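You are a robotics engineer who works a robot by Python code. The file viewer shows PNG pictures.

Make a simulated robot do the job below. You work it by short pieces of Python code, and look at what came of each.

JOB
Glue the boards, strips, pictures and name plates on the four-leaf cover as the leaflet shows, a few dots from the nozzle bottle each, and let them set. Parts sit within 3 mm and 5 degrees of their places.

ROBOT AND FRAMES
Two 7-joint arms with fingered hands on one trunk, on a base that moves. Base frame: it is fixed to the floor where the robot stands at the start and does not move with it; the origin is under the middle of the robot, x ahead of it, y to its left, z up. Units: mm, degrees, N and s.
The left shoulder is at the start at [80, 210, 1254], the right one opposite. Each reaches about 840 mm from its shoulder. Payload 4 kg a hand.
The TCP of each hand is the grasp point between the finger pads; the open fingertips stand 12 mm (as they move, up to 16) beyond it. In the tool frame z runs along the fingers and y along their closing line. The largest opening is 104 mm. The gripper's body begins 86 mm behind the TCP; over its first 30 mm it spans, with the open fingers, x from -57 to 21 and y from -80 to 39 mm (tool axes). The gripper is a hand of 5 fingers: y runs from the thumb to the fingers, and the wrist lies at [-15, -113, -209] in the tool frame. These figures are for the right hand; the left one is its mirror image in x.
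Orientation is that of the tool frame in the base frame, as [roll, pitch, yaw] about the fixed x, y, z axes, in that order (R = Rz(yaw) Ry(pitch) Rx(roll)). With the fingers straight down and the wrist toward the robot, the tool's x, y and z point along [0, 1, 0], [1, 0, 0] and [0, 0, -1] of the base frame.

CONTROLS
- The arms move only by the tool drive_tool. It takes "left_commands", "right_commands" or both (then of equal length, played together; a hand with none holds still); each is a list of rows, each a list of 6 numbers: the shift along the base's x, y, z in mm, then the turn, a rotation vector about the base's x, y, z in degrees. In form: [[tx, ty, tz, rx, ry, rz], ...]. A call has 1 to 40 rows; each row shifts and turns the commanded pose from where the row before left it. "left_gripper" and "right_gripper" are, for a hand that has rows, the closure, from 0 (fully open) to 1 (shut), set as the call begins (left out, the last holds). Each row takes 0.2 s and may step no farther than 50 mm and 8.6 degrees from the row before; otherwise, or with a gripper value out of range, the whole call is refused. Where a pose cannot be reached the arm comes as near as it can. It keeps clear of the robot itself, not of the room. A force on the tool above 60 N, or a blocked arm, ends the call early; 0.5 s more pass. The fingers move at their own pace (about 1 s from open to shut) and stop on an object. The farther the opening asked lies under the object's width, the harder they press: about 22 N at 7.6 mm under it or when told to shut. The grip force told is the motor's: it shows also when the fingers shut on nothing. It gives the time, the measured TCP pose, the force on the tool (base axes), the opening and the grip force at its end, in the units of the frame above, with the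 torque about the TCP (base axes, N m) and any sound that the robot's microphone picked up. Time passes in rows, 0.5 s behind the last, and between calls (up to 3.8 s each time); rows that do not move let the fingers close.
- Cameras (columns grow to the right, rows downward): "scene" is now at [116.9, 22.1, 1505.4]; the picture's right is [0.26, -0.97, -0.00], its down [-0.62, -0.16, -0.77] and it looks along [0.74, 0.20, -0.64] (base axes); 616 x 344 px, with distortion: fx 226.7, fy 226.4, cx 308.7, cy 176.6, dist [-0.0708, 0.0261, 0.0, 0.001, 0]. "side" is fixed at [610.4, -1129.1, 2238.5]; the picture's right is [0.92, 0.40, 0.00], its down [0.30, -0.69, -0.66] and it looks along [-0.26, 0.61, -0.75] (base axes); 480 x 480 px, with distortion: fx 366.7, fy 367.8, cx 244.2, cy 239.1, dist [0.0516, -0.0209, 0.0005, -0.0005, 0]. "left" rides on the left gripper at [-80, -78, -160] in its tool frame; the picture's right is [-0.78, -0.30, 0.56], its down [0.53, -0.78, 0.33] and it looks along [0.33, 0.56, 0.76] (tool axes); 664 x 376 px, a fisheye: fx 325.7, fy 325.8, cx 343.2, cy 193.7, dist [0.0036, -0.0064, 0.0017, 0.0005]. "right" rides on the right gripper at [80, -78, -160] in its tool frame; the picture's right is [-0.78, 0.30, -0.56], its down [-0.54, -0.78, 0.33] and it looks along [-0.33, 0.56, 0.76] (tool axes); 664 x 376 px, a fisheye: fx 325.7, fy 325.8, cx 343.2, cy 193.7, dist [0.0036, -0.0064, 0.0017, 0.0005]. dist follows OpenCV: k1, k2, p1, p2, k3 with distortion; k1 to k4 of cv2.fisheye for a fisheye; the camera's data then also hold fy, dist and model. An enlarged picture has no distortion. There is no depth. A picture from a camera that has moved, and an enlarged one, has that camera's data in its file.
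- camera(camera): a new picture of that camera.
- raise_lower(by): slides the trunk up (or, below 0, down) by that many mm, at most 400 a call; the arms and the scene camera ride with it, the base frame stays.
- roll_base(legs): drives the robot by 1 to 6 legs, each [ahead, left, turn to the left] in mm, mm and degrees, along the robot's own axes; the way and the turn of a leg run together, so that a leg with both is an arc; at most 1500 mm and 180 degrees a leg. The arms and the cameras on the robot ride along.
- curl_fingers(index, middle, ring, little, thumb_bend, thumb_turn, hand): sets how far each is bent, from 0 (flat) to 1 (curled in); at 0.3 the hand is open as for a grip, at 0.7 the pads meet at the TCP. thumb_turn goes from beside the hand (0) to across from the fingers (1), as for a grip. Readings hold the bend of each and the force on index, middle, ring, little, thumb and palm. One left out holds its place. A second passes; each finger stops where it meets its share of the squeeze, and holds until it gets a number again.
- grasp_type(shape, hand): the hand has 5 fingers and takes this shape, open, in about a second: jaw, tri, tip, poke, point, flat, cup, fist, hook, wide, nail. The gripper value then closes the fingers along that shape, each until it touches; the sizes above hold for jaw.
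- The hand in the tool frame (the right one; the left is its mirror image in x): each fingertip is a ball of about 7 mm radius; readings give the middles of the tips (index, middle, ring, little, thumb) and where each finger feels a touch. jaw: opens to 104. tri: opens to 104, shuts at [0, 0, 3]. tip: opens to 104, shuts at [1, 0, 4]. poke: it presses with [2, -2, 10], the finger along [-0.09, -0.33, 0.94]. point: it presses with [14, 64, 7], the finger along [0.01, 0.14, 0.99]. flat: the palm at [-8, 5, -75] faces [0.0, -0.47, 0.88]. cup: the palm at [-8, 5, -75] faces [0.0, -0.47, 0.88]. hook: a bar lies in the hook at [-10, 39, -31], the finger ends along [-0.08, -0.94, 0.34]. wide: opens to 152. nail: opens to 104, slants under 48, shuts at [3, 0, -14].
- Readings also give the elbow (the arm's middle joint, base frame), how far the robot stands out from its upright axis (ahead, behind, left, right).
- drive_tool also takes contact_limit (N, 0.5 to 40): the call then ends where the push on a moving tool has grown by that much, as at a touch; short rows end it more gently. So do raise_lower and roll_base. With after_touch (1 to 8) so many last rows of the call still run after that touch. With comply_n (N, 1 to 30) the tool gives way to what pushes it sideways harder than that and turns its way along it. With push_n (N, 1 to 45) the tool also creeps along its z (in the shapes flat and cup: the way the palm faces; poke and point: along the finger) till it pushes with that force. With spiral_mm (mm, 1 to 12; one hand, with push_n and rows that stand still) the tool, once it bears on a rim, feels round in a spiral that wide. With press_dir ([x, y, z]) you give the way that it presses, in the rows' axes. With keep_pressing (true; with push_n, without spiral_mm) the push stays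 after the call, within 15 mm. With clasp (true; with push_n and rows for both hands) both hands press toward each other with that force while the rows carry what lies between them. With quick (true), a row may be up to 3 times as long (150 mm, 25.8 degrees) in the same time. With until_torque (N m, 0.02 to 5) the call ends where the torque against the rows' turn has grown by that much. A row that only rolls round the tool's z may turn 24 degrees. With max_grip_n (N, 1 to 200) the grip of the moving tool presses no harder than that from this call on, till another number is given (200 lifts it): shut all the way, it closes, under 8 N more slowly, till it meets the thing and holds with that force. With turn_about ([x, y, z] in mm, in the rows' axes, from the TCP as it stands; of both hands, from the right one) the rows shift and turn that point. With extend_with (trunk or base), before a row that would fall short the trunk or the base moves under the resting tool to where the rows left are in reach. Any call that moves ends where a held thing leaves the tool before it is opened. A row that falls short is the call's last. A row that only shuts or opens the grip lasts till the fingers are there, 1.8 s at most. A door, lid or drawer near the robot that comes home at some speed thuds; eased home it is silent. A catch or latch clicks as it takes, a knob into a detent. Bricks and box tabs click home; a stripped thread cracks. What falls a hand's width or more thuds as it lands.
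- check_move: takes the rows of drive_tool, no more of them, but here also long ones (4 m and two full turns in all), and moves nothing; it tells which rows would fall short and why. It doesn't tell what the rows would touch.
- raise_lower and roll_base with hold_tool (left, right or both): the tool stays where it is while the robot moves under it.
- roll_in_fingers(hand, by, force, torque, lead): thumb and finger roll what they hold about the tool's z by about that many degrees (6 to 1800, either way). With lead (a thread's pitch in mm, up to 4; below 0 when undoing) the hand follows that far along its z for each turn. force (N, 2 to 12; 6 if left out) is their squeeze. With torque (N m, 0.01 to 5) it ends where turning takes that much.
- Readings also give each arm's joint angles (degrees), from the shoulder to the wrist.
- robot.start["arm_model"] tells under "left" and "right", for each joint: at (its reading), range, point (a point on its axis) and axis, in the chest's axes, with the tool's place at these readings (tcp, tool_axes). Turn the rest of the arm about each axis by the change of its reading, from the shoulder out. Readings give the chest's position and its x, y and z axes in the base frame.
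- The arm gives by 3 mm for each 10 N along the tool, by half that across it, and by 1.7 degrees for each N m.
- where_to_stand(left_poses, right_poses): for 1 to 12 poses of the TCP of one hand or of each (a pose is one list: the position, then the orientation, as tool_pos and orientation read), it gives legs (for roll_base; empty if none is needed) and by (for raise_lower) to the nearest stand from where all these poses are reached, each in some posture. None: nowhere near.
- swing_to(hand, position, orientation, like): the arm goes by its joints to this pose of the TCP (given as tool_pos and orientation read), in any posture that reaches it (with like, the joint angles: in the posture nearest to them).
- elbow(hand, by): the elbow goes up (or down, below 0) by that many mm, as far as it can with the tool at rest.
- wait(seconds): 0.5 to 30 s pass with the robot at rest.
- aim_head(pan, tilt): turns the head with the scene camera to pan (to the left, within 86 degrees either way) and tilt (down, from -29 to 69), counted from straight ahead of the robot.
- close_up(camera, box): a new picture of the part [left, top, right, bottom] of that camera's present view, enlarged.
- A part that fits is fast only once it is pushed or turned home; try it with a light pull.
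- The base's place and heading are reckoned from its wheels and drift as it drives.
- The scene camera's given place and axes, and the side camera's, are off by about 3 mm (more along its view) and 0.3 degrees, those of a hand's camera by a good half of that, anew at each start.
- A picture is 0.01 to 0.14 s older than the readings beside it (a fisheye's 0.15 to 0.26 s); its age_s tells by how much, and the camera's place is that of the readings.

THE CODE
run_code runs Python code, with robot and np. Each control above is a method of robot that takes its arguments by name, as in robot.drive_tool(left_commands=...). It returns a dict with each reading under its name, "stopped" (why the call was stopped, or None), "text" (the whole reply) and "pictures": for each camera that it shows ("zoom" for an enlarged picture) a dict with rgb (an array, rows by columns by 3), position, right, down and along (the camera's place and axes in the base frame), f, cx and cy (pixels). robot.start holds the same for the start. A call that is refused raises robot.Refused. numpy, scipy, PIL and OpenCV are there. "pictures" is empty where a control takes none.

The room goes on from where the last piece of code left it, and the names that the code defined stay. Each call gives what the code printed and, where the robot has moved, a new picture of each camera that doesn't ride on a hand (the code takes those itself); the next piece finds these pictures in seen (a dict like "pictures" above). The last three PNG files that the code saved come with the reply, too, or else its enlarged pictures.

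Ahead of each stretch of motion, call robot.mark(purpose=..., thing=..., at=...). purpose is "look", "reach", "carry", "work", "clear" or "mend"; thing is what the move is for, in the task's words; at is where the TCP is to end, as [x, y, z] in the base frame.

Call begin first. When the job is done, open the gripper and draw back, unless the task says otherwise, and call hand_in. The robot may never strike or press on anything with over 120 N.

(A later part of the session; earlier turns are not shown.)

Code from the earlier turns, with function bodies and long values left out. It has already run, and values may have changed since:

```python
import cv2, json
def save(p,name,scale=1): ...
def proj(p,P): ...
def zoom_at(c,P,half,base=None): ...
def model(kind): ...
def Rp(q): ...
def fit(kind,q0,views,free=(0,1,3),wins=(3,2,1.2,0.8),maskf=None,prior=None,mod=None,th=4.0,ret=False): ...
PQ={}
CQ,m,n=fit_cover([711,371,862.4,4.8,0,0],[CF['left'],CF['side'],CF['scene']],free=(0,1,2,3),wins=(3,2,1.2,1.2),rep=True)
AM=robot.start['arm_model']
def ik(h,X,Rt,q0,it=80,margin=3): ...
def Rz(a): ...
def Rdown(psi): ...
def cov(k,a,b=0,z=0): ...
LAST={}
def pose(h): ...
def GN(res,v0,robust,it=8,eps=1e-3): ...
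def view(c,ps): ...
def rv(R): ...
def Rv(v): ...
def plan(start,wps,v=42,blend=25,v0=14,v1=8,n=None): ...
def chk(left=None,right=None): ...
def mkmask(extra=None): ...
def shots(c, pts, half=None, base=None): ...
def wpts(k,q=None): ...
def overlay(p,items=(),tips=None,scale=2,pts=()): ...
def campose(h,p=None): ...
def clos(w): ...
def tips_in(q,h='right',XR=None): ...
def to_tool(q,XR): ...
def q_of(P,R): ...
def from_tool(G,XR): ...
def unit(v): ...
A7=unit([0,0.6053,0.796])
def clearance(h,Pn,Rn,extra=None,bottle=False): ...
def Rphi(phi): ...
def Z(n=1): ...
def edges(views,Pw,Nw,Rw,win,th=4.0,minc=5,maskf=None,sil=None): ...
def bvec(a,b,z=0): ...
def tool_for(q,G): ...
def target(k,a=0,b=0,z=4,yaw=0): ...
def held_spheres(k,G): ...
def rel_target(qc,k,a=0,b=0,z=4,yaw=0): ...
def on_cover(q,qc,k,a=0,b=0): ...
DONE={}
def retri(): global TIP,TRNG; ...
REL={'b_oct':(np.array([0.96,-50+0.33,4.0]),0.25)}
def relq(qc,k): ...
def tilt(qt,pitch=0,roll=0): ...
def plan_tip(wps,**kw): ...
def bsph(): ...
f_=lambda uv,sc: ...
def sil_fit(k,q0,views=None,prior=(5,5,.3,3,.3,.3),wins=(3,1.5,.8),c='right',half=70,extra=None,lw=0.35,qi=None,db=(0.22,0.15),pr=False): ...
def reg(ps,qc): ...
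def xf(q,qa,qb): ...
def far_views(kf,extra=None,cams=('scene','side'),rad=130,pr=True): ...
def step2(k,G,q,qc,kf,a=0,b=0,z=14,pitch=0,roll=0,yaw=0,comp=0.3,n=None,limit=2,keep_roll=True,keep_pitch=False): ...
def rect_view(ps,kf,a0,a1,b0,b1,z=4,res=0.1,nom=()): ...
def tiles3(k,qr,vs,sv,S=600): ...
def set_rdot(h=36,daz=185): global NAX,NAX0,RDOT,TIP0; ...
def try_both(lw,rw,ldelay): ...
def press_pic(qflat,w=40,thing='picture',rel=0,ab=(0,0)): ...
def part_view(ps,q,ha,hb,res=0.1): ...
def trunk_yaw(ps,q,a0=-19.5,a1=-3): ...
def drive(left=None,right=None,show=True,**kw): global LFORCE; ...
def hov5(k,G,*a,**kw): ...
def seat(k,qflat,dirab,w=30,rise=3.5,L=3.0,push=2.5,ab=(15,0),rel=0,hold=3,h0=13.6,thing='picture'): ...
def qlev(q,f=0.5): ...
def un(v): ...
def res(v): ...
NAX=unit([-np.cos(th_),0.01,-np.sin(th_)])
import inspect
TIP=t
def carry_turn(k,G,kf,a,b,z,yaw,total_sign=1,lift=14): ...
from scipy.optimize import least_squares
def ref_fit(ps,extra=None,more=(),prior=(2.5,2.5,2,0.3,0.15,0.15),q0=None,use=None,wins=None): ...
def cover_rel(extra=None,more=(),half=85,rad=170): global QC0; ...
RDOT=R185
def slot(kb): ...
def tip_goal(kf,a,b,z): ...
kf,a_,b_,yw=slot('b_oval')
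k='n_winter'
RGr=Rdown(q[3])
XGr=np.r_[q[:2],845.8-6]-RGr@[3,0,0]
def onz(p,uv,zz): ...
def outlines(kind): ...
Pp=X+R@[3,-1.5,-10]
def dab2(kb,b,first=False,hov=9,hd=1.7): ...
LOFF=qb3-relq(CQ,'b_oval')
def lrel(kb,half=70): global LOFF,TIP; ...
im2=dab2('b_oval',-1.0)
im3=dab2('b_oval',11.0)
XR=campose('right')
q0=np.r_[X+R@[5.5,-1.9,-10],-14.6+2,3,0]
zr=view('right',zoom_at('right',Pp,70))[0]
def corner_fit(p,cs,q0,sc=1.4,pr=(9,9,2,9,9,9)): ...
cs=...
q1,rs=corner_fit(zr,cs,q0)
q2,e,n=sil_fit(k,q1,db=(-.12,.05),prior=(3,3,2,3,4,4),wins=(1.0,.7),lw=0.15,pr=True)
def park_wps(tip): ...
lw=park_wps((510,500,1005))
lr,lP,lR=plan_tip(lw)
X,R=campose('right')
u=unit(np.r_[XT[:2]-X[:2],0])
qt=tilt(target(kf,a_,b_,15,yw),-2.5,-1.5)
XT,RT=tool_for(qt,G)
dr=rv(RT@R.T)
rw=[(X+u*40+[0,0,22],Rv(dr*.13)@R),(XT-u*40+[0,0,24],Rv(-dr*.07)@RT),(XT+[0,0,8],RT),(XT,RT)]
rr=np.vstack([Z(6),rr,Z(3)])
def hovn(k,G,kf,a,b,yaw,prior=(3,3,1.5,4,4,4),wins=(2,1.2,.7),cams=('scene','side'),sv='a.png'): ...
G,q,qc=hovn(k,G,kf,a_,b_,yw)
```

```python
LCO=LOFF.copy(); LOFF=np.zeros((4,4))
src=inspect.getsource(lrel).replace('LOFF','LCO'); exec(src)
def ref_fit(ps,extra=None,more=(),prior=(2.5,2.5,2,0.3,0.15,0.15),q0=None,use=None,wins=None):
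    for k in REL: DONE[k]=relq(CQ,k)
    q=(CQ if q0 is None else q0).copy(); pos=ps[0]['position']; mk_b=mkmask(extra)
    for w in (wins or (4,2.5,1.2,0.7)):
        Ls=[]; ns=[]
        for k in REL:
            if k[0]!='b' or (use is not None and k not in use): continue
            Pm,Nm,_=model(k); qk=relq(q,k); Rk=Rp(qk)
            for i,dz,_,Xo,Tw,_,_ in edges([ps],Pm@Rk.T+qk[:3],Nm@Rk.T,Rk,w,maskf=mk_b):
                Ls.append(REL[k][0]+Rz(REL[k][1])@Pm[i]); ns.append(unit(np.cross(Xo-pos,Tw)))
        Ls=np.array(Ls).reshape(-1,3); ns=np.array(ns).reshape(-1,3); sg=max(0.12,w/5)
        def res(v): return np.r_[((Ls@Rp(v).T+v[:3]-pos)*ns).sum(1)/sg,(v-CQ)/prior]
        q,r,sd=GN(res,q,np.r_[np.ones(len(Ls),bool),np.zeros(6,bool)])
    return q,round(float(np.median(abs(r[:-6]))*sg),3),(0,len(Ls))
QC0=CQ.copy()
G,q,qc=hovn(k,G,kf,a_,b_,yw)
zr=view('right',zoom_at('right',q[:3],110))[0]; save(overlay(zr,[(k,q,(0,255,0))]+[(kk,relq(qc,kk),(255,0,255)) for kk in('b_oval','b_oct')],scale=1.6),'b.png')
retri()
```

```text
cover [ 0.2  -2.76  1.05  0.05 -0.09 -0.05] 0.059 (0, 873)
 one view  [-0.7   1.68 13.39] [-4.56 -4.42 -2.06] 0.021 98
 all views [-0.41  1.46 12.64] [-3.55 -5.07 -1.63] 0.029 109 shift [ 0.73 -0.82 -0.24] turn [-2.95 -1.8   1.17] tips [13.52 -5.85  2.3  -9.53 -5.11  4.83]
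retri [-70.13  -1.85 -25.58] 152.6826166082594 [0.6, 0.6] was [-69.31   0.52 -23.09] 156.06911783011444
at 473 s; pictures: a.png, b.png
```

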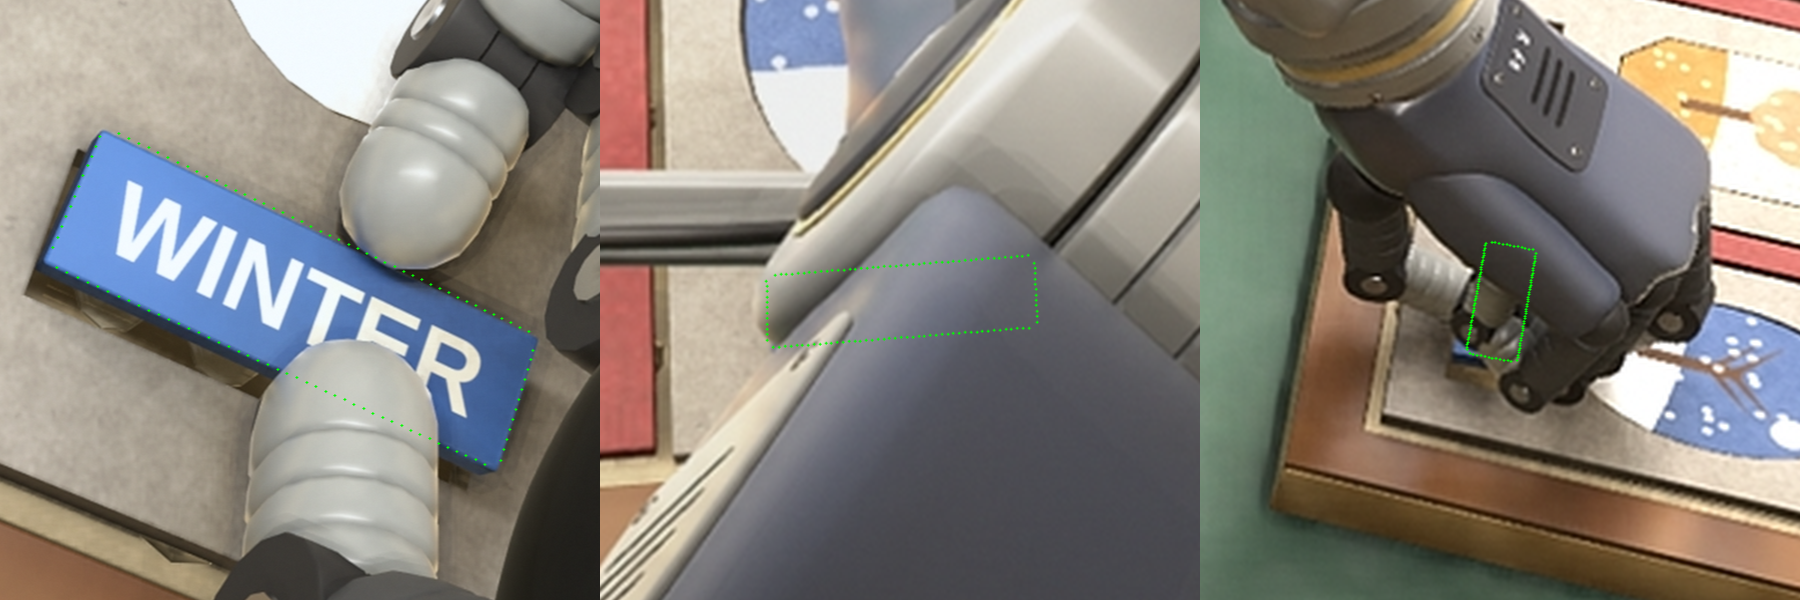

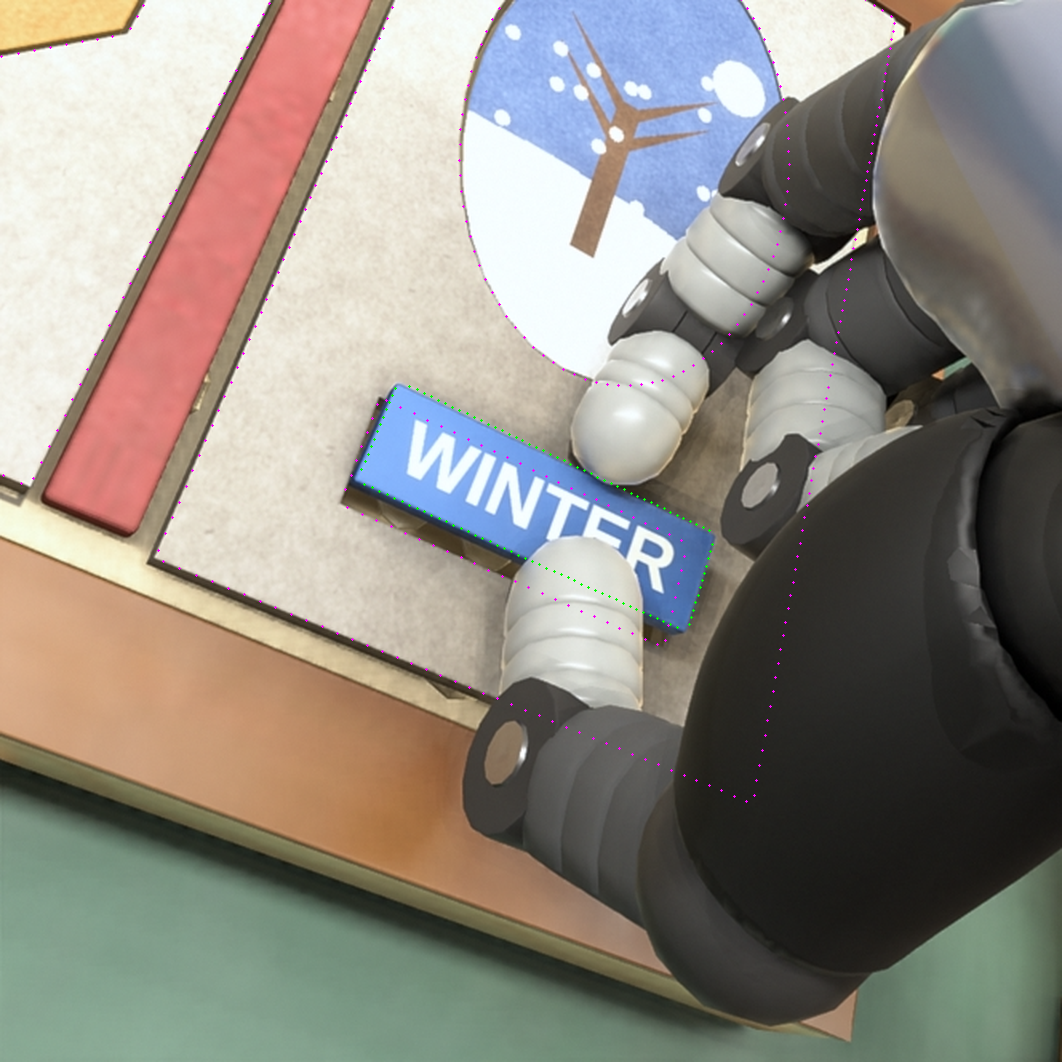

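```python
KB={0:'b_arch',1:'b_round',2:'b_oct',3:'b_oval'}
def board_rel(kb,hs=None,c='right',half=60):
    qb=relq(CQ,kb); W=wpts(kb,qb); W=W[((W-qb[:3])@Rp(qb))[:,0]<35]; ps=view(c,shots(c,W[::3],half)); mk=mkmask(hs); C=[]
    st=[relq(QC0,kb)-qb] if QC0 is not None else []
    for o0 in st+[np.array([x,y,z_,0,0,0]) for x,y,z_ in((0,0,0),(2,2,0),(2,-2,0),(-2,2,0),(-2,-2,0),(0,-3,2))]:
        q2,e,n=fit(kb,qb+o0,[ps],free=range(6),wins=(3,1.5,.8,.5),prior=(3,3,3,.4,.25,.25),maskf=mk); C.append((n*(1-4*e),q2,e,n))
    _,q2,e,n=max(C,key=lambda c:c[0]); Rc=Rp(q2)@Rz(-REL[kb][1]); return (q_of(q2[:3]-Rc@REL[kb][0],Rc),e,n),ps
def hovn(k,G,kf,a,b,yaw,prior=(3,3,1.5,4,4,4),wins=(2,1.2,.7),cams=(),sv='a.png',zfix=None):
    global QC0
    XR=campose('right'); q0=from_tool(G,XR); hs=held_spheres(k,G); (qc,e,n),ps=board_rel(KB[kf],hs); QC0=qc; print('cover',relq(qc,KB[kf])-relq(CQ,KB[kf]),e,n)
    zr=view('right',zoom_at('right',q0[:3],62)); vs=[reg(zr,qc)]+(far_views(kf,hs,cams,pr=False) if cams else []); qp=xf(q0,qc,CQ); prior=list(prior)
    if zfix: qp[2]=CQ[2]+zfix; prior[2]=0.3
    qr,e,n=sil_fit(k,qp,views=vs,db=(-.1,.05),prior=prior,wins=wins,lw=.15); q=xf(qr,CQ,qc); G2=to_tool(q,XR); d0,r0=on_cover(q,qc,kf,a,b)
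    print(' off',d0,r0-[0,0,yaw],e,n,'shift',G2[0]-G[0],'turn',rv(G2[1]@G[1].T),'tips',tips_in(q)[[0,2]].ravel(),'tips over board',(np.array(LAST['right_fingertips'])[[0,4]]@XR[1].T+XR[0]-qc[:3])@Rp(qc)[:,2]-4)
    if sv: save(overlay(zr[0],[(k,q,(0,255,0)),(KB[kf],relq(qc,KB[kf]),(255,0,255))],scale=1.6),sv)
    return G2,q,qc
G,q,qc=hovn(k,G,kf,a_,b_,yw)
```

```text
cover [ 0.36 -2.71  1.15  0.01 -0.09 -0.05] 0.02 174
 off [-0.7   1.61 13.21] [-4.63 -5.93 -1.96] 0.013 98 shift [ 0.23 -0.27 -0.51] turn [-0.96 -1.01  0.34] tips [13.79 -5.96  1.41 -9.23 -5.41  4.3 ] tips over board [12.52 12.93]
at 473 s; pictures: a.png
```

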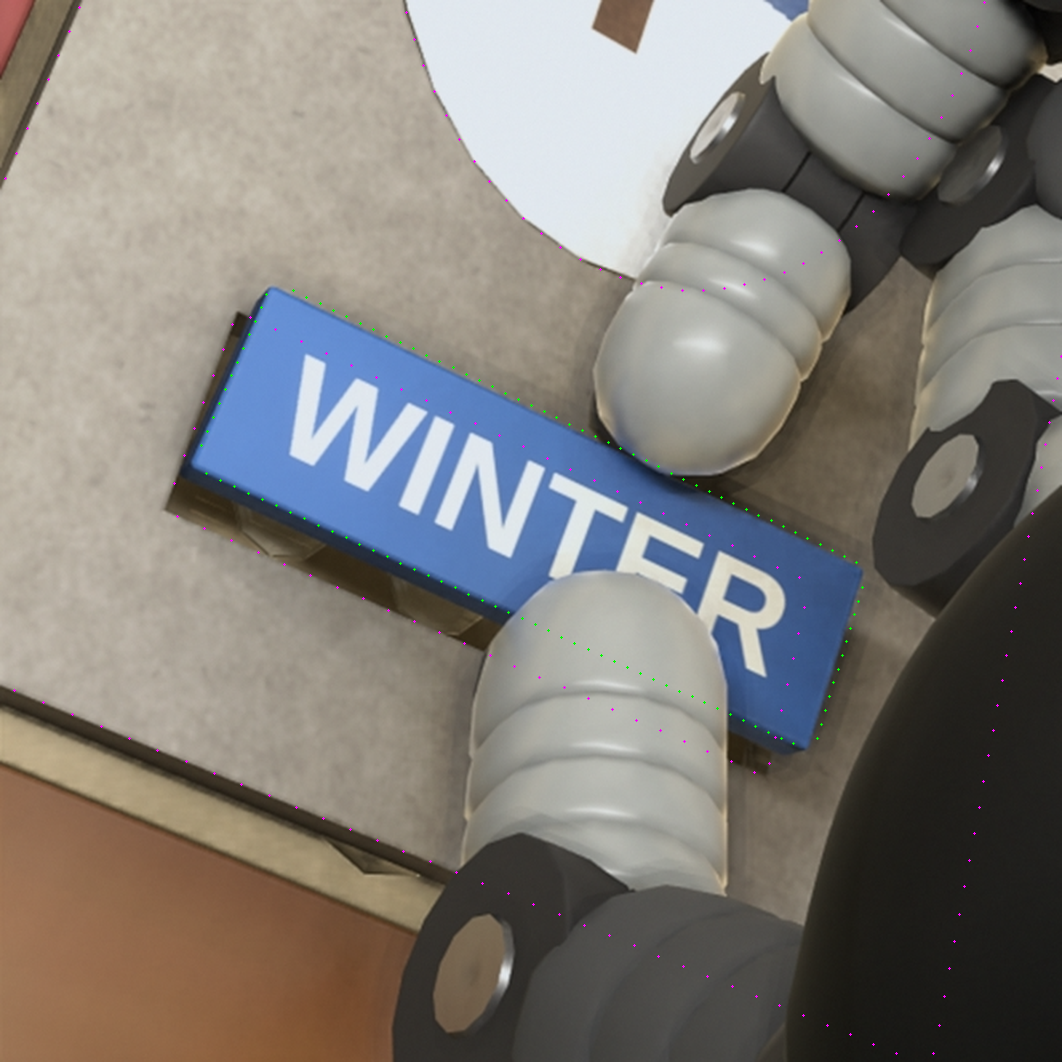

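```python
zr=view('right',zoom_at('right',q[:3],62))[0]
cs=[((1,1,0),(274,287)),((-1,1,0),(190,464)),((1,-1,0),(863,568)),((-1,-1,0),(807,747)),((-1,1,-1),(179,474)),((1,1,-1),(256,303)),((-1,-1,-1),(787,753))]
q1,rs=corner_fit(zr,cs,q,sc=1.6,pr=(9,9,2,9,9,9)); print(*on_cover(q1,qc,kf,a_,b_),rs,tips_in(q1)[[0,2]])
qm=(q+q1)/2; Gm=to_tool(qm,campose('right'))
d0,r0=on_cover(qm,qc,kf,a_,b_); print(d0,r0)
step2(k,Gm,qm,qc,kf,a_,b_,z=d0[2]-4.6,yaw=yw,keep_roll=False,roll=r0[0]+2.5,keep_pitch=True,limit=1.5)
G,q,qc=hovn(k,Gm,kf,a_,b_,yw)
```

```text
[0.9  0.42 9.43] [-8.47 -4.55 -2.93] [-1.9 -0.7  0.7 -0.6  0.6 -0.5  0.5 -0.2  0.2  1.6  1.3 -0.5 -1.3  0.9  0.2 -0.1 -1.9 -0.1  0.1 -0.4] [[ 12.52  -5.26   5.36]
 [-10.56  -5.33   7.71]]
[ 0.1   1.01 11.32] [-6.55 -5.25 -2.27]
cmd [ 0.26 -0.19 -4.89] [2.37 0.29 2.75] got [-0.55  1.56 -5.22] [2.2  0.11 2.59] F [0.07, 0.28, 0.34] [[-0.8, 4.9, -7.6], None, None, None, [-0.4, -8.5, -7.4]] t=474.3
cover [-0.31 -0.43  0.38 -0.04 -0.    0.  ] 0.05 122
 off [-0.56 -0.08  8.18] [-3.06 -6.19  0.56] 0.024 100 shift [ 0.26 -0.42 -1.09] turn [-0.54  1.18 -0.84] tips [13.44 -5.68  2.18 -9.57 -5.16  5.08] tips over board [8.09 8.47]
at 474 s; pictures: scene, side, a.png
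```

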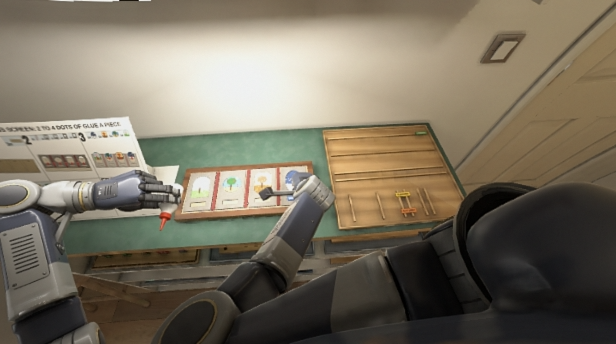

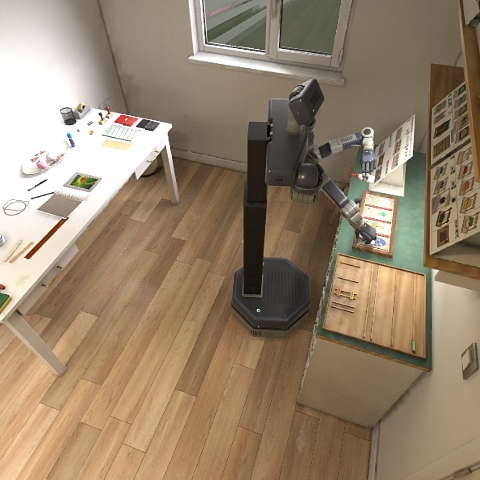

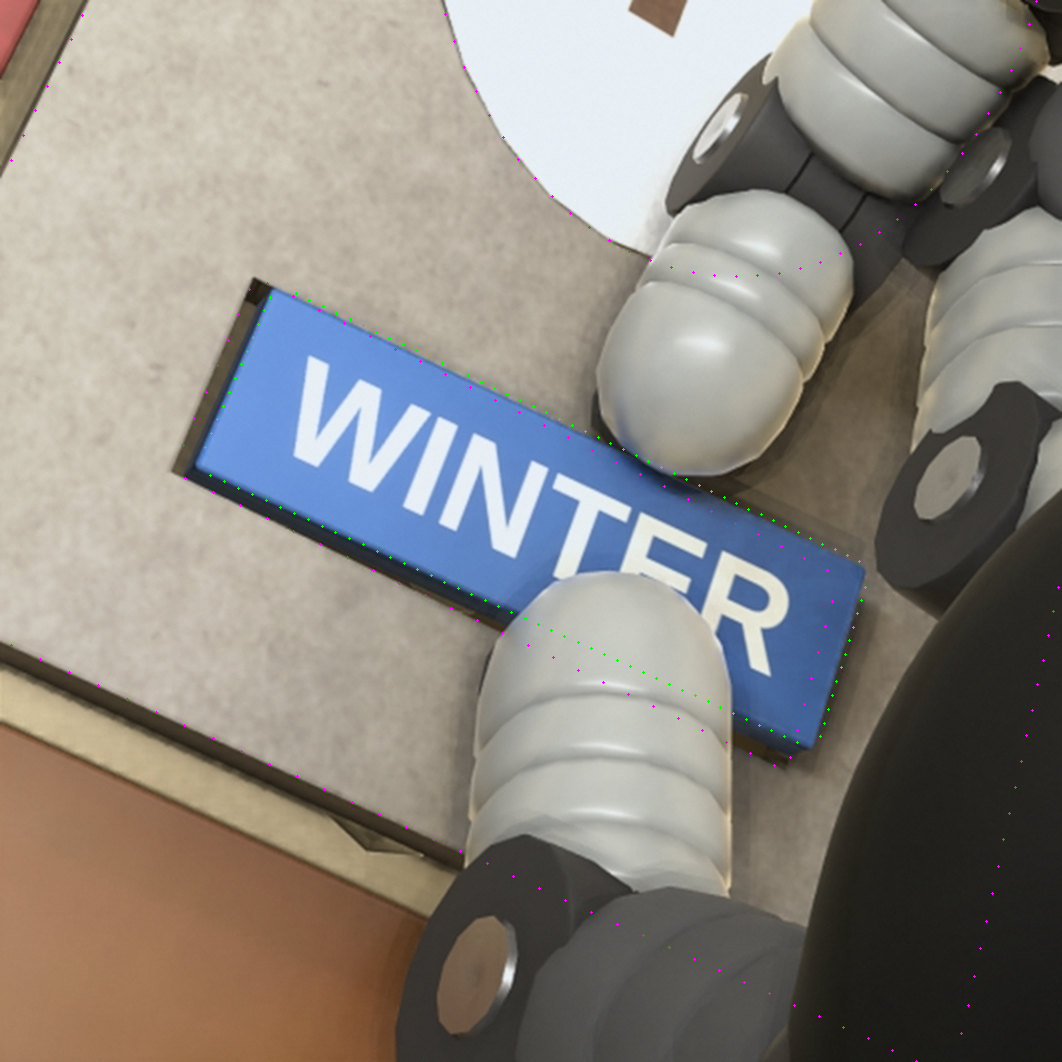

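```python
r=drive(right=np.vstack([np.r_[bvec(0.2,0.7,-0.8),0,0,-0.3],Z(3)]),show=False); print(r['clock'],r['right_mean force'],r['right_touch'])
G,q,qc=hovn(k,G,kf,a_,b_,yw)
```

```text
475.2 [-0.41, 0.02, 0.76] [[-1.1, 4.7, -7.5], None, None, None, [-1.3, -8.9, -6.9]]
cover [-0.18 -0.5   0.37  0.1   0.    0.01] 0.05 113
 off [-0.58  0.43  8.44] [-1.84 -6.52  0.96] 0.017 102 shift [ 0.13 -0.3  -0.58] turn [-0.17  1.2  -0.68] tips [ 13.62  -5.8    1.59 -10.    -5.7    4.69] tips over board [7.75 8.15]
at 475 s; pictures: scene, side, a.png
```

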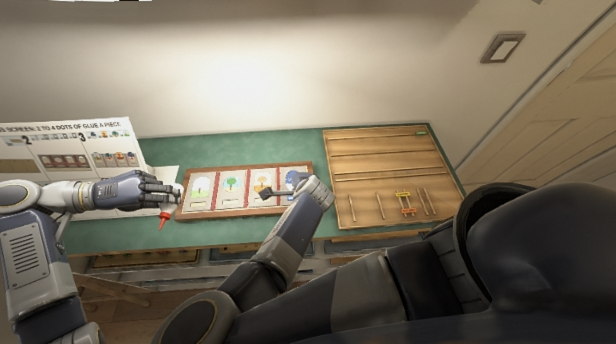

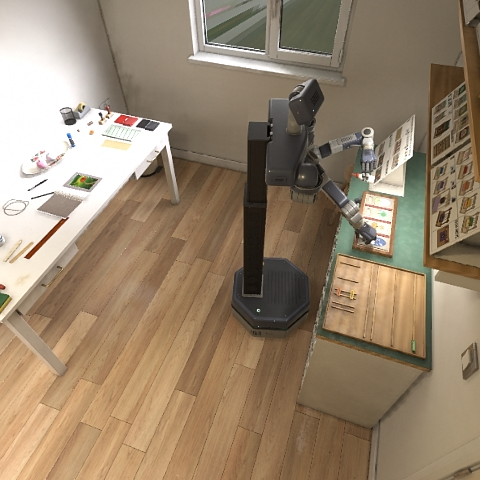

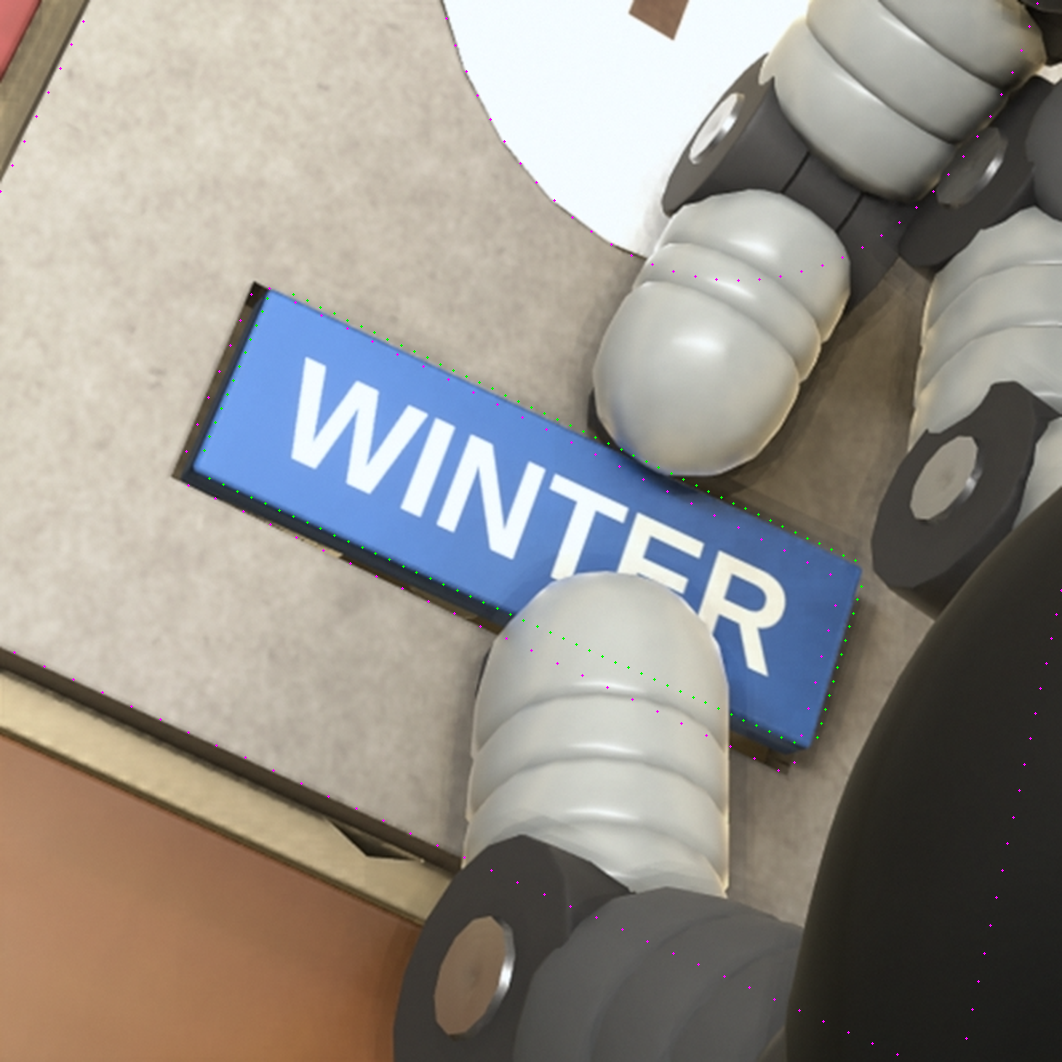

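```python
r=drive(right=Z(3),right_gripper=clos(20),show=False); print(r['clock'],r['right_grip_width'],r['right_mean force'],r['right_finger forces'])
def show_slot(k,kf,a,b,yaw,name='a.png'):
    global QC0
    (qc,e,n),ps=board_rel(KB[kf]); QC0=qc; qt=rel_target(qc,kf,a,b,4,yaw); zr=view('right',zoom_at('right',qt[:3],62))
    im=rect_view(reg(zr,qc),kf,a-14,a+14,b-30,b+30,res=0.06,nom=[(k,target(kf,a,b,4,yaw))]); z2=cv2.resize(zr[0]['rgb'],(1000,1000),interpolation=cv2.INTER_CUBIC)[200:800]
    save(np.vstack([im[:,:1000],z2]) if im.shape[1]>=1000 else im,name); return qc
qc=show_slot(k,kf,a_,b_,yw)
```

```text
476.9 20.3 [0.28, -0.09, 0.59] [0.3, 0.0, 0.0, 0.0, 0.0, 0.1]
at 477 s; pictures: scene, side, a.png
```

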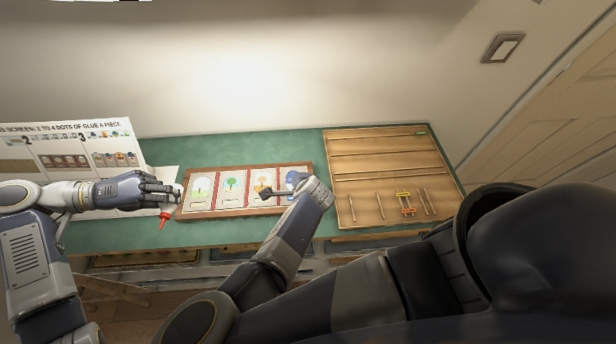

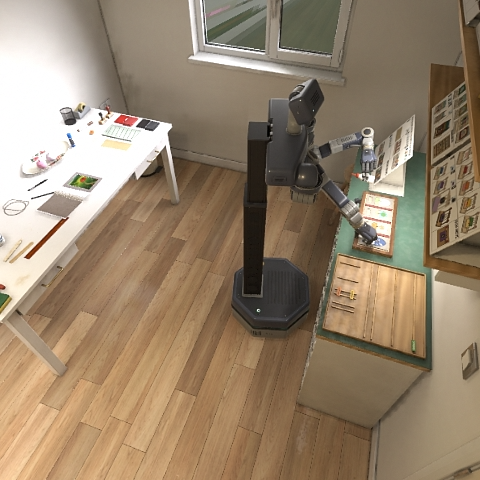

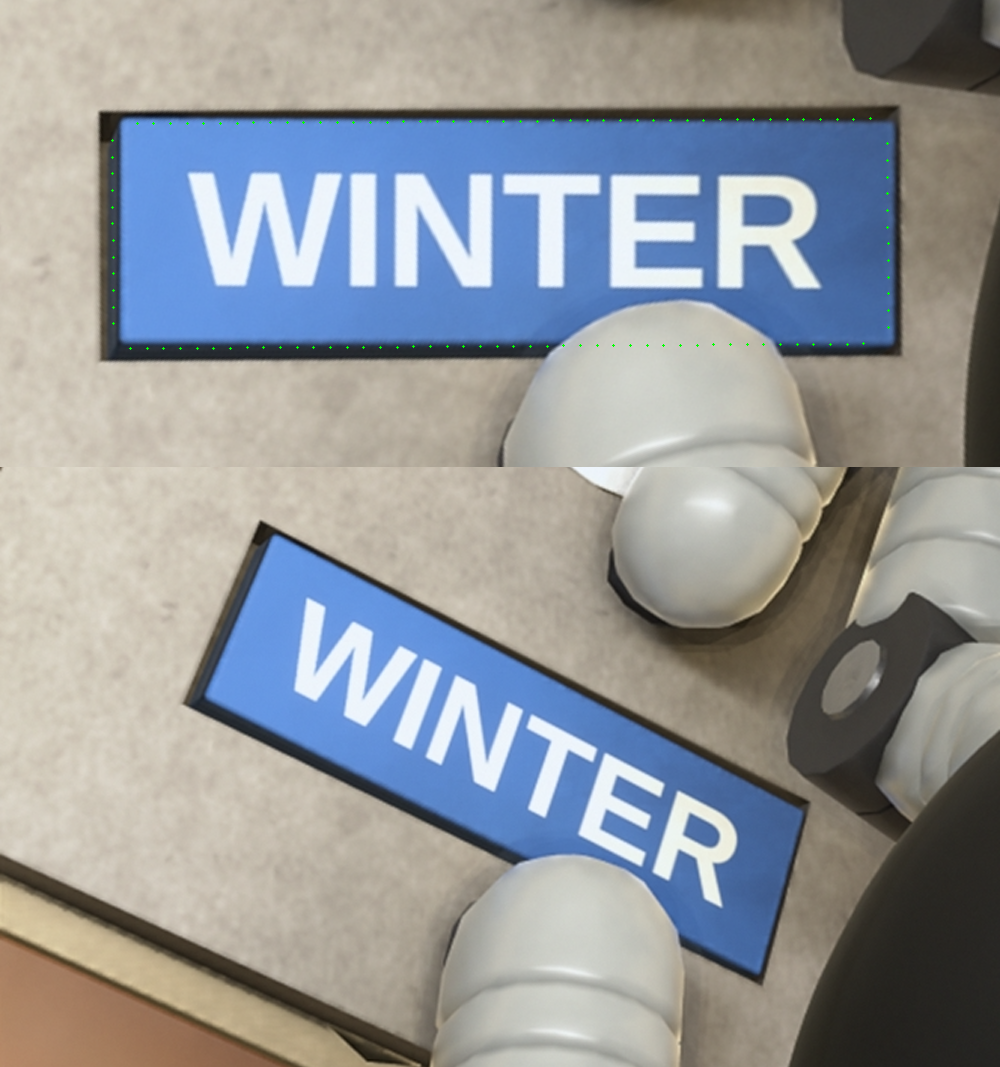

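```python
def press_n(qc,kf,a,b,yaw,thing,force=3):
    X,R=campose('right'); Rn=Rp(qc)@Rdown(yaw); ti=np.array(LAST['right_fingertips'][0]); Pc=rel_target(qc,kf,a+0.7,b,4,yaw)[:3]+[0,0,7.1]; Xp=Pc-Rn@ti; d=Xp+[0,0,3]-(X+[0,0,2.5]); rr=rv(Rn@R.T); print(d,rr)
    robot.mark(purpose='work',thing=thing,at=[float(v) for v in Xp])
    rows=np.vstack([[0,0,2.5,0,0,0],np.tile(np.r_[d,rr]/4,(4,1)),np.tile([0,0,-1.5,0,0,0],(5,1)),Z(3),[[0,0,5,0,0,0],[0,0,10,0,0,0]]])
    r=drive(right=rows,contact_limit=force,after_touch=5,show=False); print('press',r['clock'],r['stopped'],[l for l in r['text'].split('\n') if 'touch in' in l],r['right_tool_pos']); return r
press_n(qc,kf,a_,b_,yw,'WINTER name plate')
REL[k]=(np.array([a_+0.1,-150+b_-0.4,4.]),yw-0.4)
qc=show_slot(k,kf,a_,b_,yw)
```

```text
[-19.28   1.85  -0.25] [-6.44 -1.55  1.79]
press 481.0 None ['a touch in row 10; it went on from row 11'] [651.1, 207.9, 873.6]
at 481 s; pictures: scene, side, a.png
```

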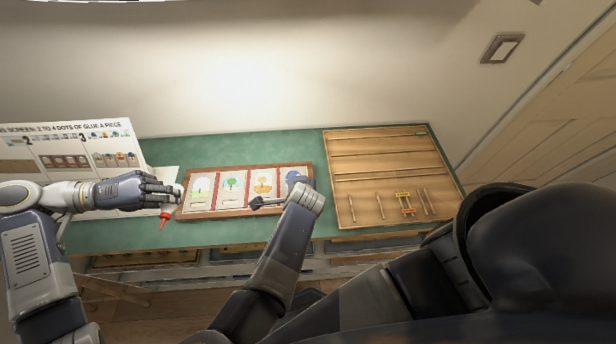

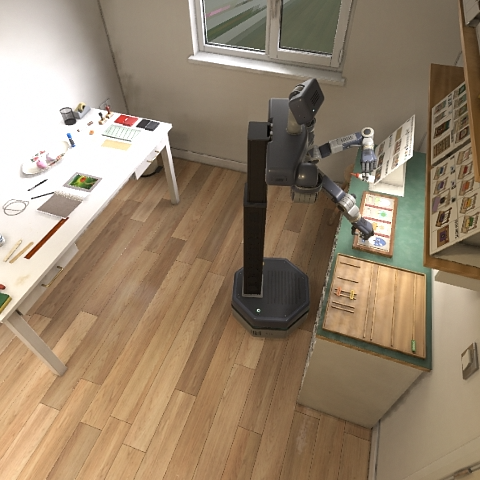

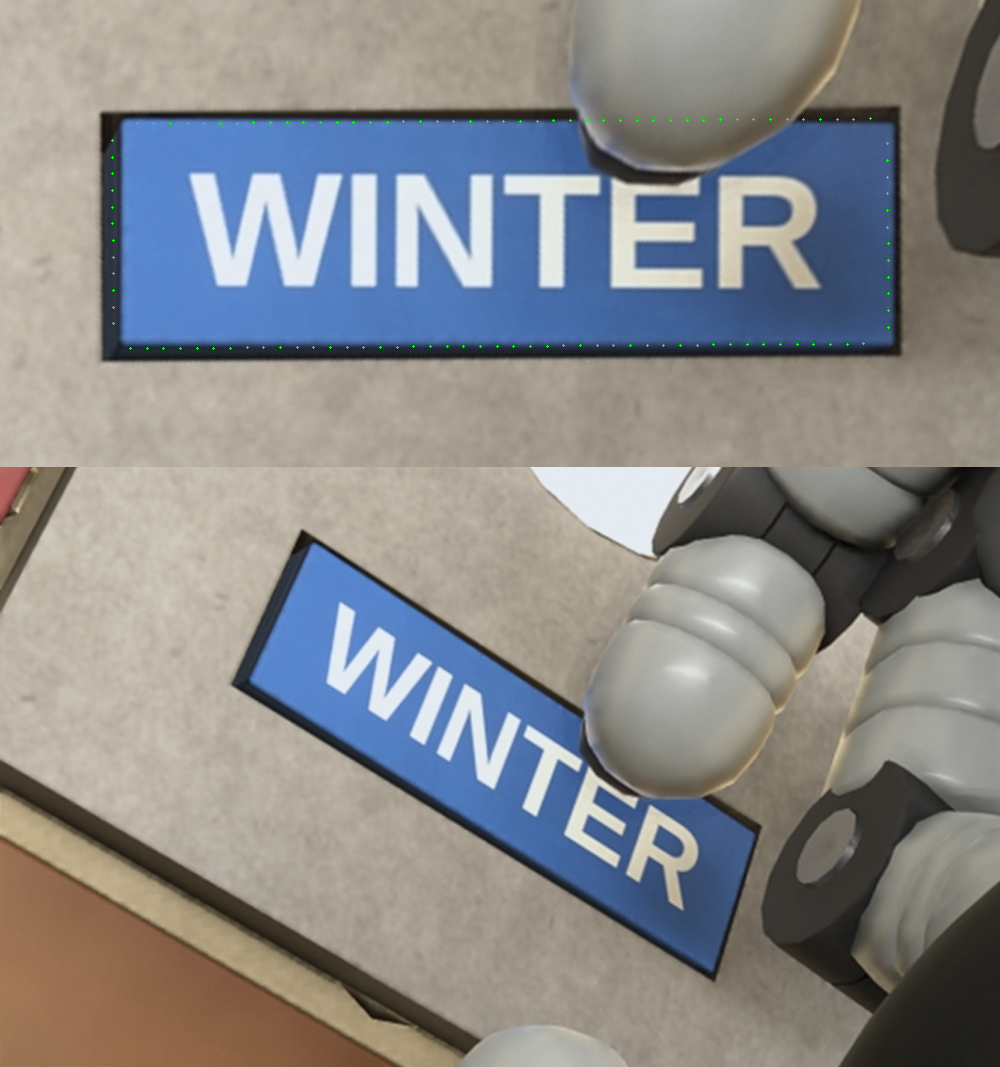

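```python
def go_plate(k,kf,thing,w=21,h=20,ldelay=2,zt=848.3,lmid=None,run=True):
    global XGr,RGr
    _,a,b,yw_=slot(KB[kf]); P=tip_goal(kf,a,b-12,0); X,R=campose('left'); T0=X+R@TIP
    lw=(lmid or [])+[(np.r_[T0[:2]*.15+P[:2]*.85,P[2]+65],Rv(rv(R@RDOT.T)*.15)@RDOT),(P+[0,0,32],RDOT),(P+[0,0,12],RDOT)]
    lr,lP,lR=plan_tip(lw); c=clearance('left',lP[3:],lR[3:],bsph()); print(len(lr),c); ok=all(v[0]>=(3 if kk=='cover' else 10) for kk,v in c.items())
    q=PQ[k]; RGr=Rdown(q[3]); XGr=np.r_[q[:2],zt]-RGr@[3,-0.7,0]; Xr,Rr=campose('right'); u=unit(np.r_[XGr[:2]-Xr[:2],0])
    rw=[(Xr+u*10+[0,0,10],None),(Xr+u*60+[0,0,22],None),(XGr-u*50+[0,0,h+26],RGr),(XGr+[0,0,h+10],RGr),(XGr+[0,0,h],RGr)]
    rr,rP,rR=plan((Xr,Rr),rw); c=clearance('right',rP[2:],rR[2:]); print(len(rr),c); ok&=c.get('wall',(99,))[0]>10
    lr=np.vstack([Z(ldelay),lr,Z(3)]); rr=np.vstack([rr,Z(3)]); c=chk(lr,rr)
    if not(ok and c.startswith('every')): raise RuntimeError(c[:700])
    if run:
        robot.mark(purpose='reach',thing=thing,at=[float(v) for v in XGr+[0,0,h]]); return drive(lr,rr,right_gripper=clos(w))
set_rdot(38,115); k='n_autumn'; kf,a_,b_,yw=slot('b_oct'); q=PQ[k]
r=go_plate(k,kf,'AUTUMN name plate')
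q2,e,n=sil_fit(k,q,db=(-.1,.05),prior=(5,5,1,3,.3,.3),lw=.2,pr=True); print(q2,e,n); print(tips_in(q2)[[0,2]],campose('right')[0])
zr=view('right',zoom_at('right',q[:3]+[0,0,8],80))[0]; save(overlay(zr,[(k,q2,(0,255,0))],scale=1.4),'a.png')
zl=view('left',zoom_at('left',q[:3]+[0,0,12],26))[0]; save(overlay(zl,[(k,q2,(0,255,0))],scale=1.4),'b.png')
L,qb2,z,P,en=lrel('b_oct'); print(L,LCO,en); save(overlay(z,[('b_oct',qb2,(255,0,255))],scale=1.2),'c.png')
```

```text
theta 22.7 beta 37.5 [ 1.01 -0.8   0.13]
16 {'cover': (6, 13, 19)}
11 {'bench': (14, 9, 1), 'cover': (15, 0, 1), 'tray': (-3, 9, 1)}
t=485.9 stop=None
 l [677.4, 257.4, 945.0] [-118.2, -68.4, -97.2] F[0.6, 0.2, 0.1] w=33.4 gf=7.4 ff=[3.2, 3.3, 0.0, 0.0, 6.3, 0.1] q=[41, 26, -69, 88, 90, -66, -172]
 r [633.3, -137.3, 867.0] [180.0, -0.2, 95.2] F[0.5, 0.0, -0.3] w=20.3 gf=0.0 ff=[0.0, 0.1, 0.0, 0.0, 0.0, 0.0] q=[-52, 15, 129, 118, 21, -91, -61]
 left_touch: [[-8.1, 16.2, 3.2], [8.5, 16.2, 4.5], -, -, [-0.1, -21.1, 2.1]] | left hand out of reach, approached as far as the arm can: row 18 (row 18: joint 7 at its end (1 is at the shoulder); short by 11.0 mm and 0.0 degrees) | left joints allow a turn about the tool's z of: [0.0, -170.0] | right joints allow a turn about the tool's z of: [90.0, -200.0]
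bias -0.056890923807396986 n [np.int64(53), np.int64(28), np.int64(22), np.int64(0)] sd [0.17 0.11 0.35 0.12 0.12 0.12 0.02]
[ 629.75 -137.29  858.59    5.31   -0.03    0.01] 0.028 103
[[ 20.99   2.46  23.24]
 [-14.81   1.21  23.54]] [ 633.64 -137.21  867.43]
[ -1.24 -13.13  24.19] [-1.81  0.36 -0.7   0.   -0.02 -0.01] (0.01, 141)
at 486 s; pictures: scene, side, a.png, b.png, c.png
```

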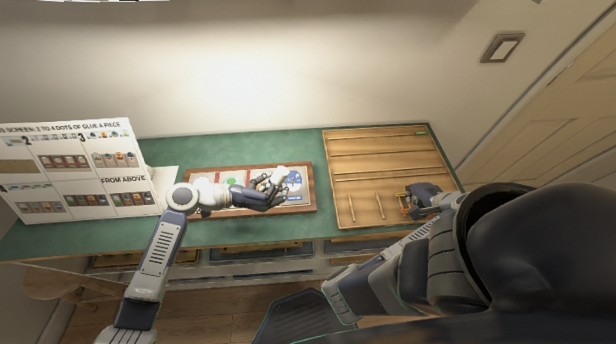

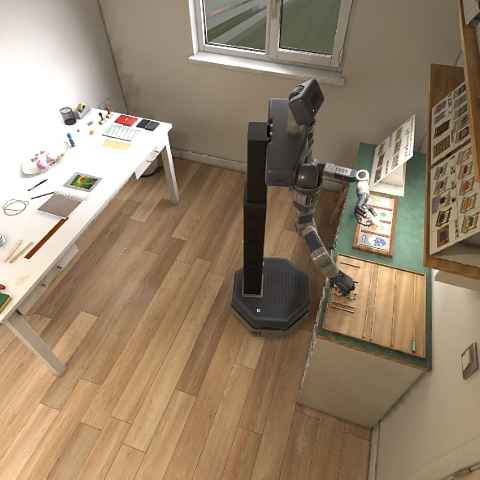

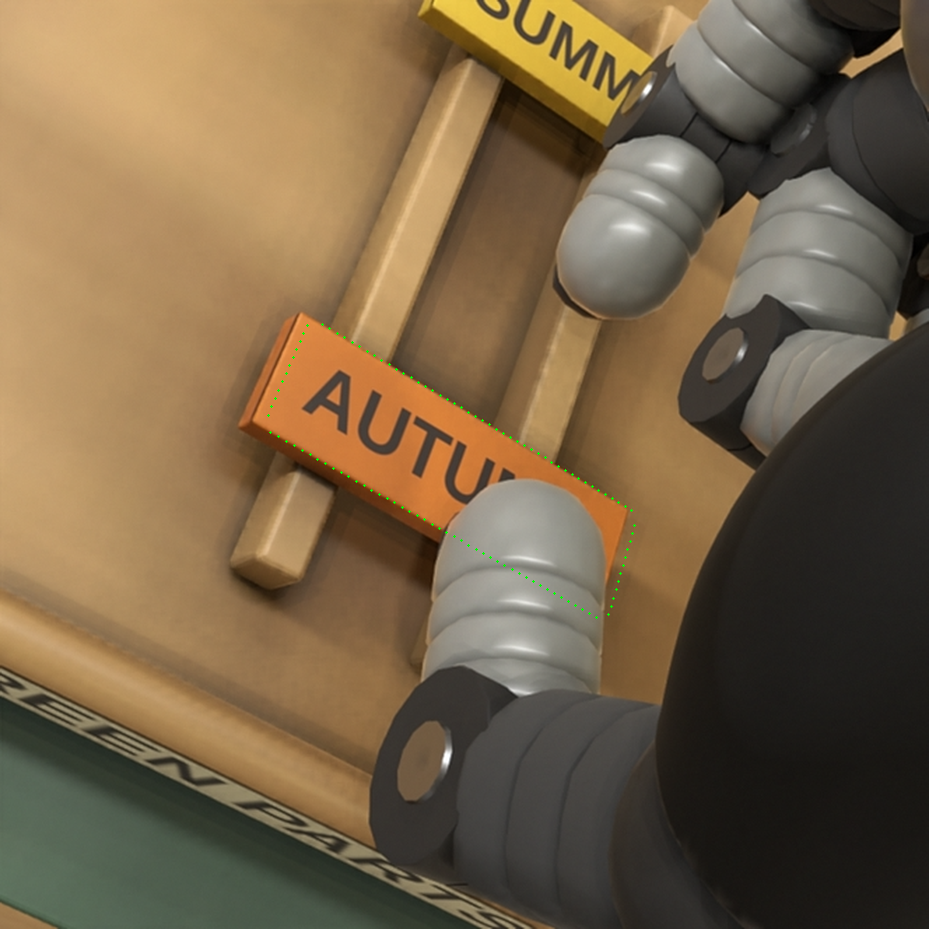

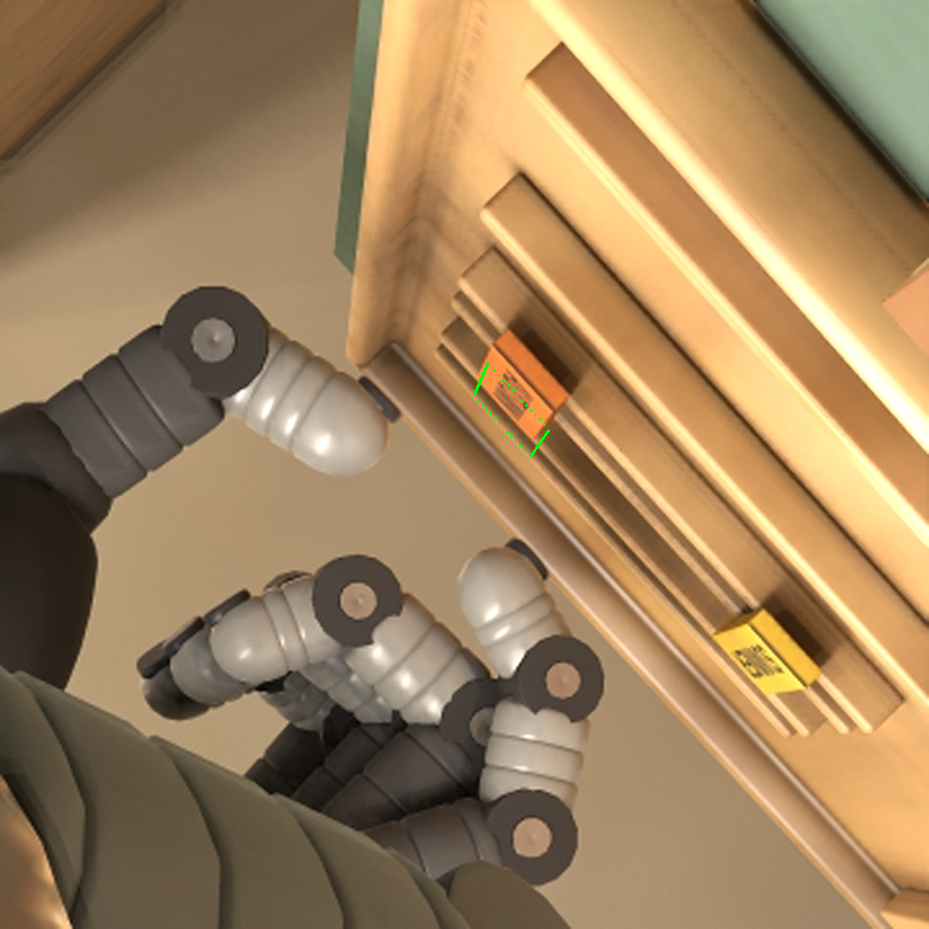

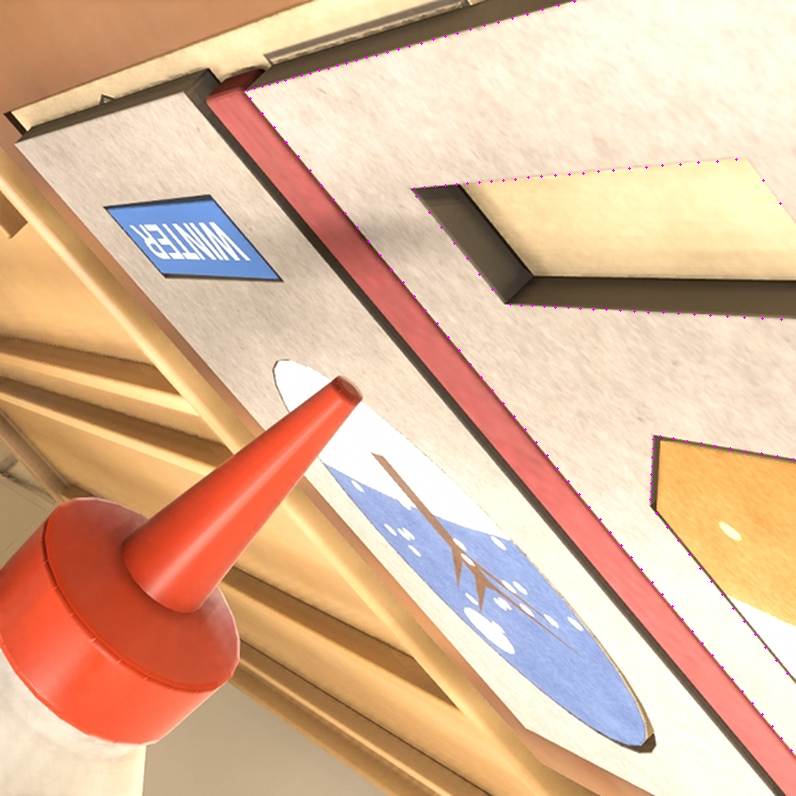

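```python
print(AM['left']['range'])
print(chk(Z(1))); X,R=pose('left'); print(np.array(LAST['left_fingertips'])@R.T+X)
Rb=np.array(LAST['chest axes']).T; c=np.array(LAST['chest position']); q_now=np.array(LAST['left_joint angles'])
R0=RDOT.copy()
for nm,Rn in (('same',R0),('phi-10',R0@Rv(A7*-10)),('daz128',Rz(13)@R0),('daz140',Rz(25)@R0),('daz105',Rz(-10)@R0)):
    out=[]
    for kf_,b__ in((2,-15),(2,12),(1,-15),(0,-15)):
        Xn=cov(kf_,-48,b__,1.7)-Rn@TIP; qq_,e=ik('left',Rb.T@(Xn-c),Rb.T@Rn,q_now,it=60,margin=-10); out.append(qq_.round()[[2,6]])
    print(nm,(Rn@NAX).round(2),out)
cs=[((1,1,0),(302,314)),((-1,1,0),(254,424)),((1,-1,0),(628,508)),((-1,1,-1),(239,427))]
q1,rs=corner_fit(zr,cs,q2,pr=(9,9,3,9,.3,.3)); print(q1,rs,tips_in(q1)[[0,2]])
```

```text
[[-107.0, 107.0], [-66.0, 124.0], [-147.0, 147.0], [2.0, 147.0], [-164.0, 164.0], [-115.0, 115.0], [-172.0, 172.0]]
every row is in reach
left fingertips at the last pose, as now bent (base frame): [[671.0, 243.0, 932.0], [670.0, 237.0, 947.0], [627.0, 288.0, 982.0], [623.0, 288.0, 995.0], [697.0, 277.0, 955.0]]
[[669.07 242.43 930.96]
 [668.36 235.93 945.15]
 [625.43 287.54 980.4 ]
 [621.23 287.26 993.09]
 [695.35 276.8  953.08]]
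same [-0.26  0.55 -0.79] [array([ -69., -178.]), array([ -68., -180.]), array([ -56., -182.]), array([ -35., -182.])]
phi-10 [-0.41  0.49 -0.77] [array([ -67., -168.]), array([ -67., -170.]), array([ -64., -175.]), array([ -37., -182.])]
daz128 [-0.37  0.48 -0.79] [array([ -73., -170.]), array([ -72., -172.]), array([ -69., -178.]), array([ -54., -182.])]
daz140 [-0.47  0.39 -0.79] [array([ -77., -163.]), array([ -77., -167.]), array([ -72., -172.]), array([ -65., -179.])]
daz105 [-0.16  0.59 -0.79] [array([ -54., -182.]), array([ -53., -182.]), array([ -61., -182.]), array([ -49., -182.])]
[ 630.62 -136.92  856.54    5.32   -0.08   -0.01] [ 0.3 -0.6  0.3 -1.2 -0.1  0.  -0.5  1.8  0.1  0.  -0.7  0.  -0.2 -0.1] [[ 20.11   2.16  25.27]
 [-15.69   0.91  25.6 ]]
at 486 s; pictures: scene, side
```

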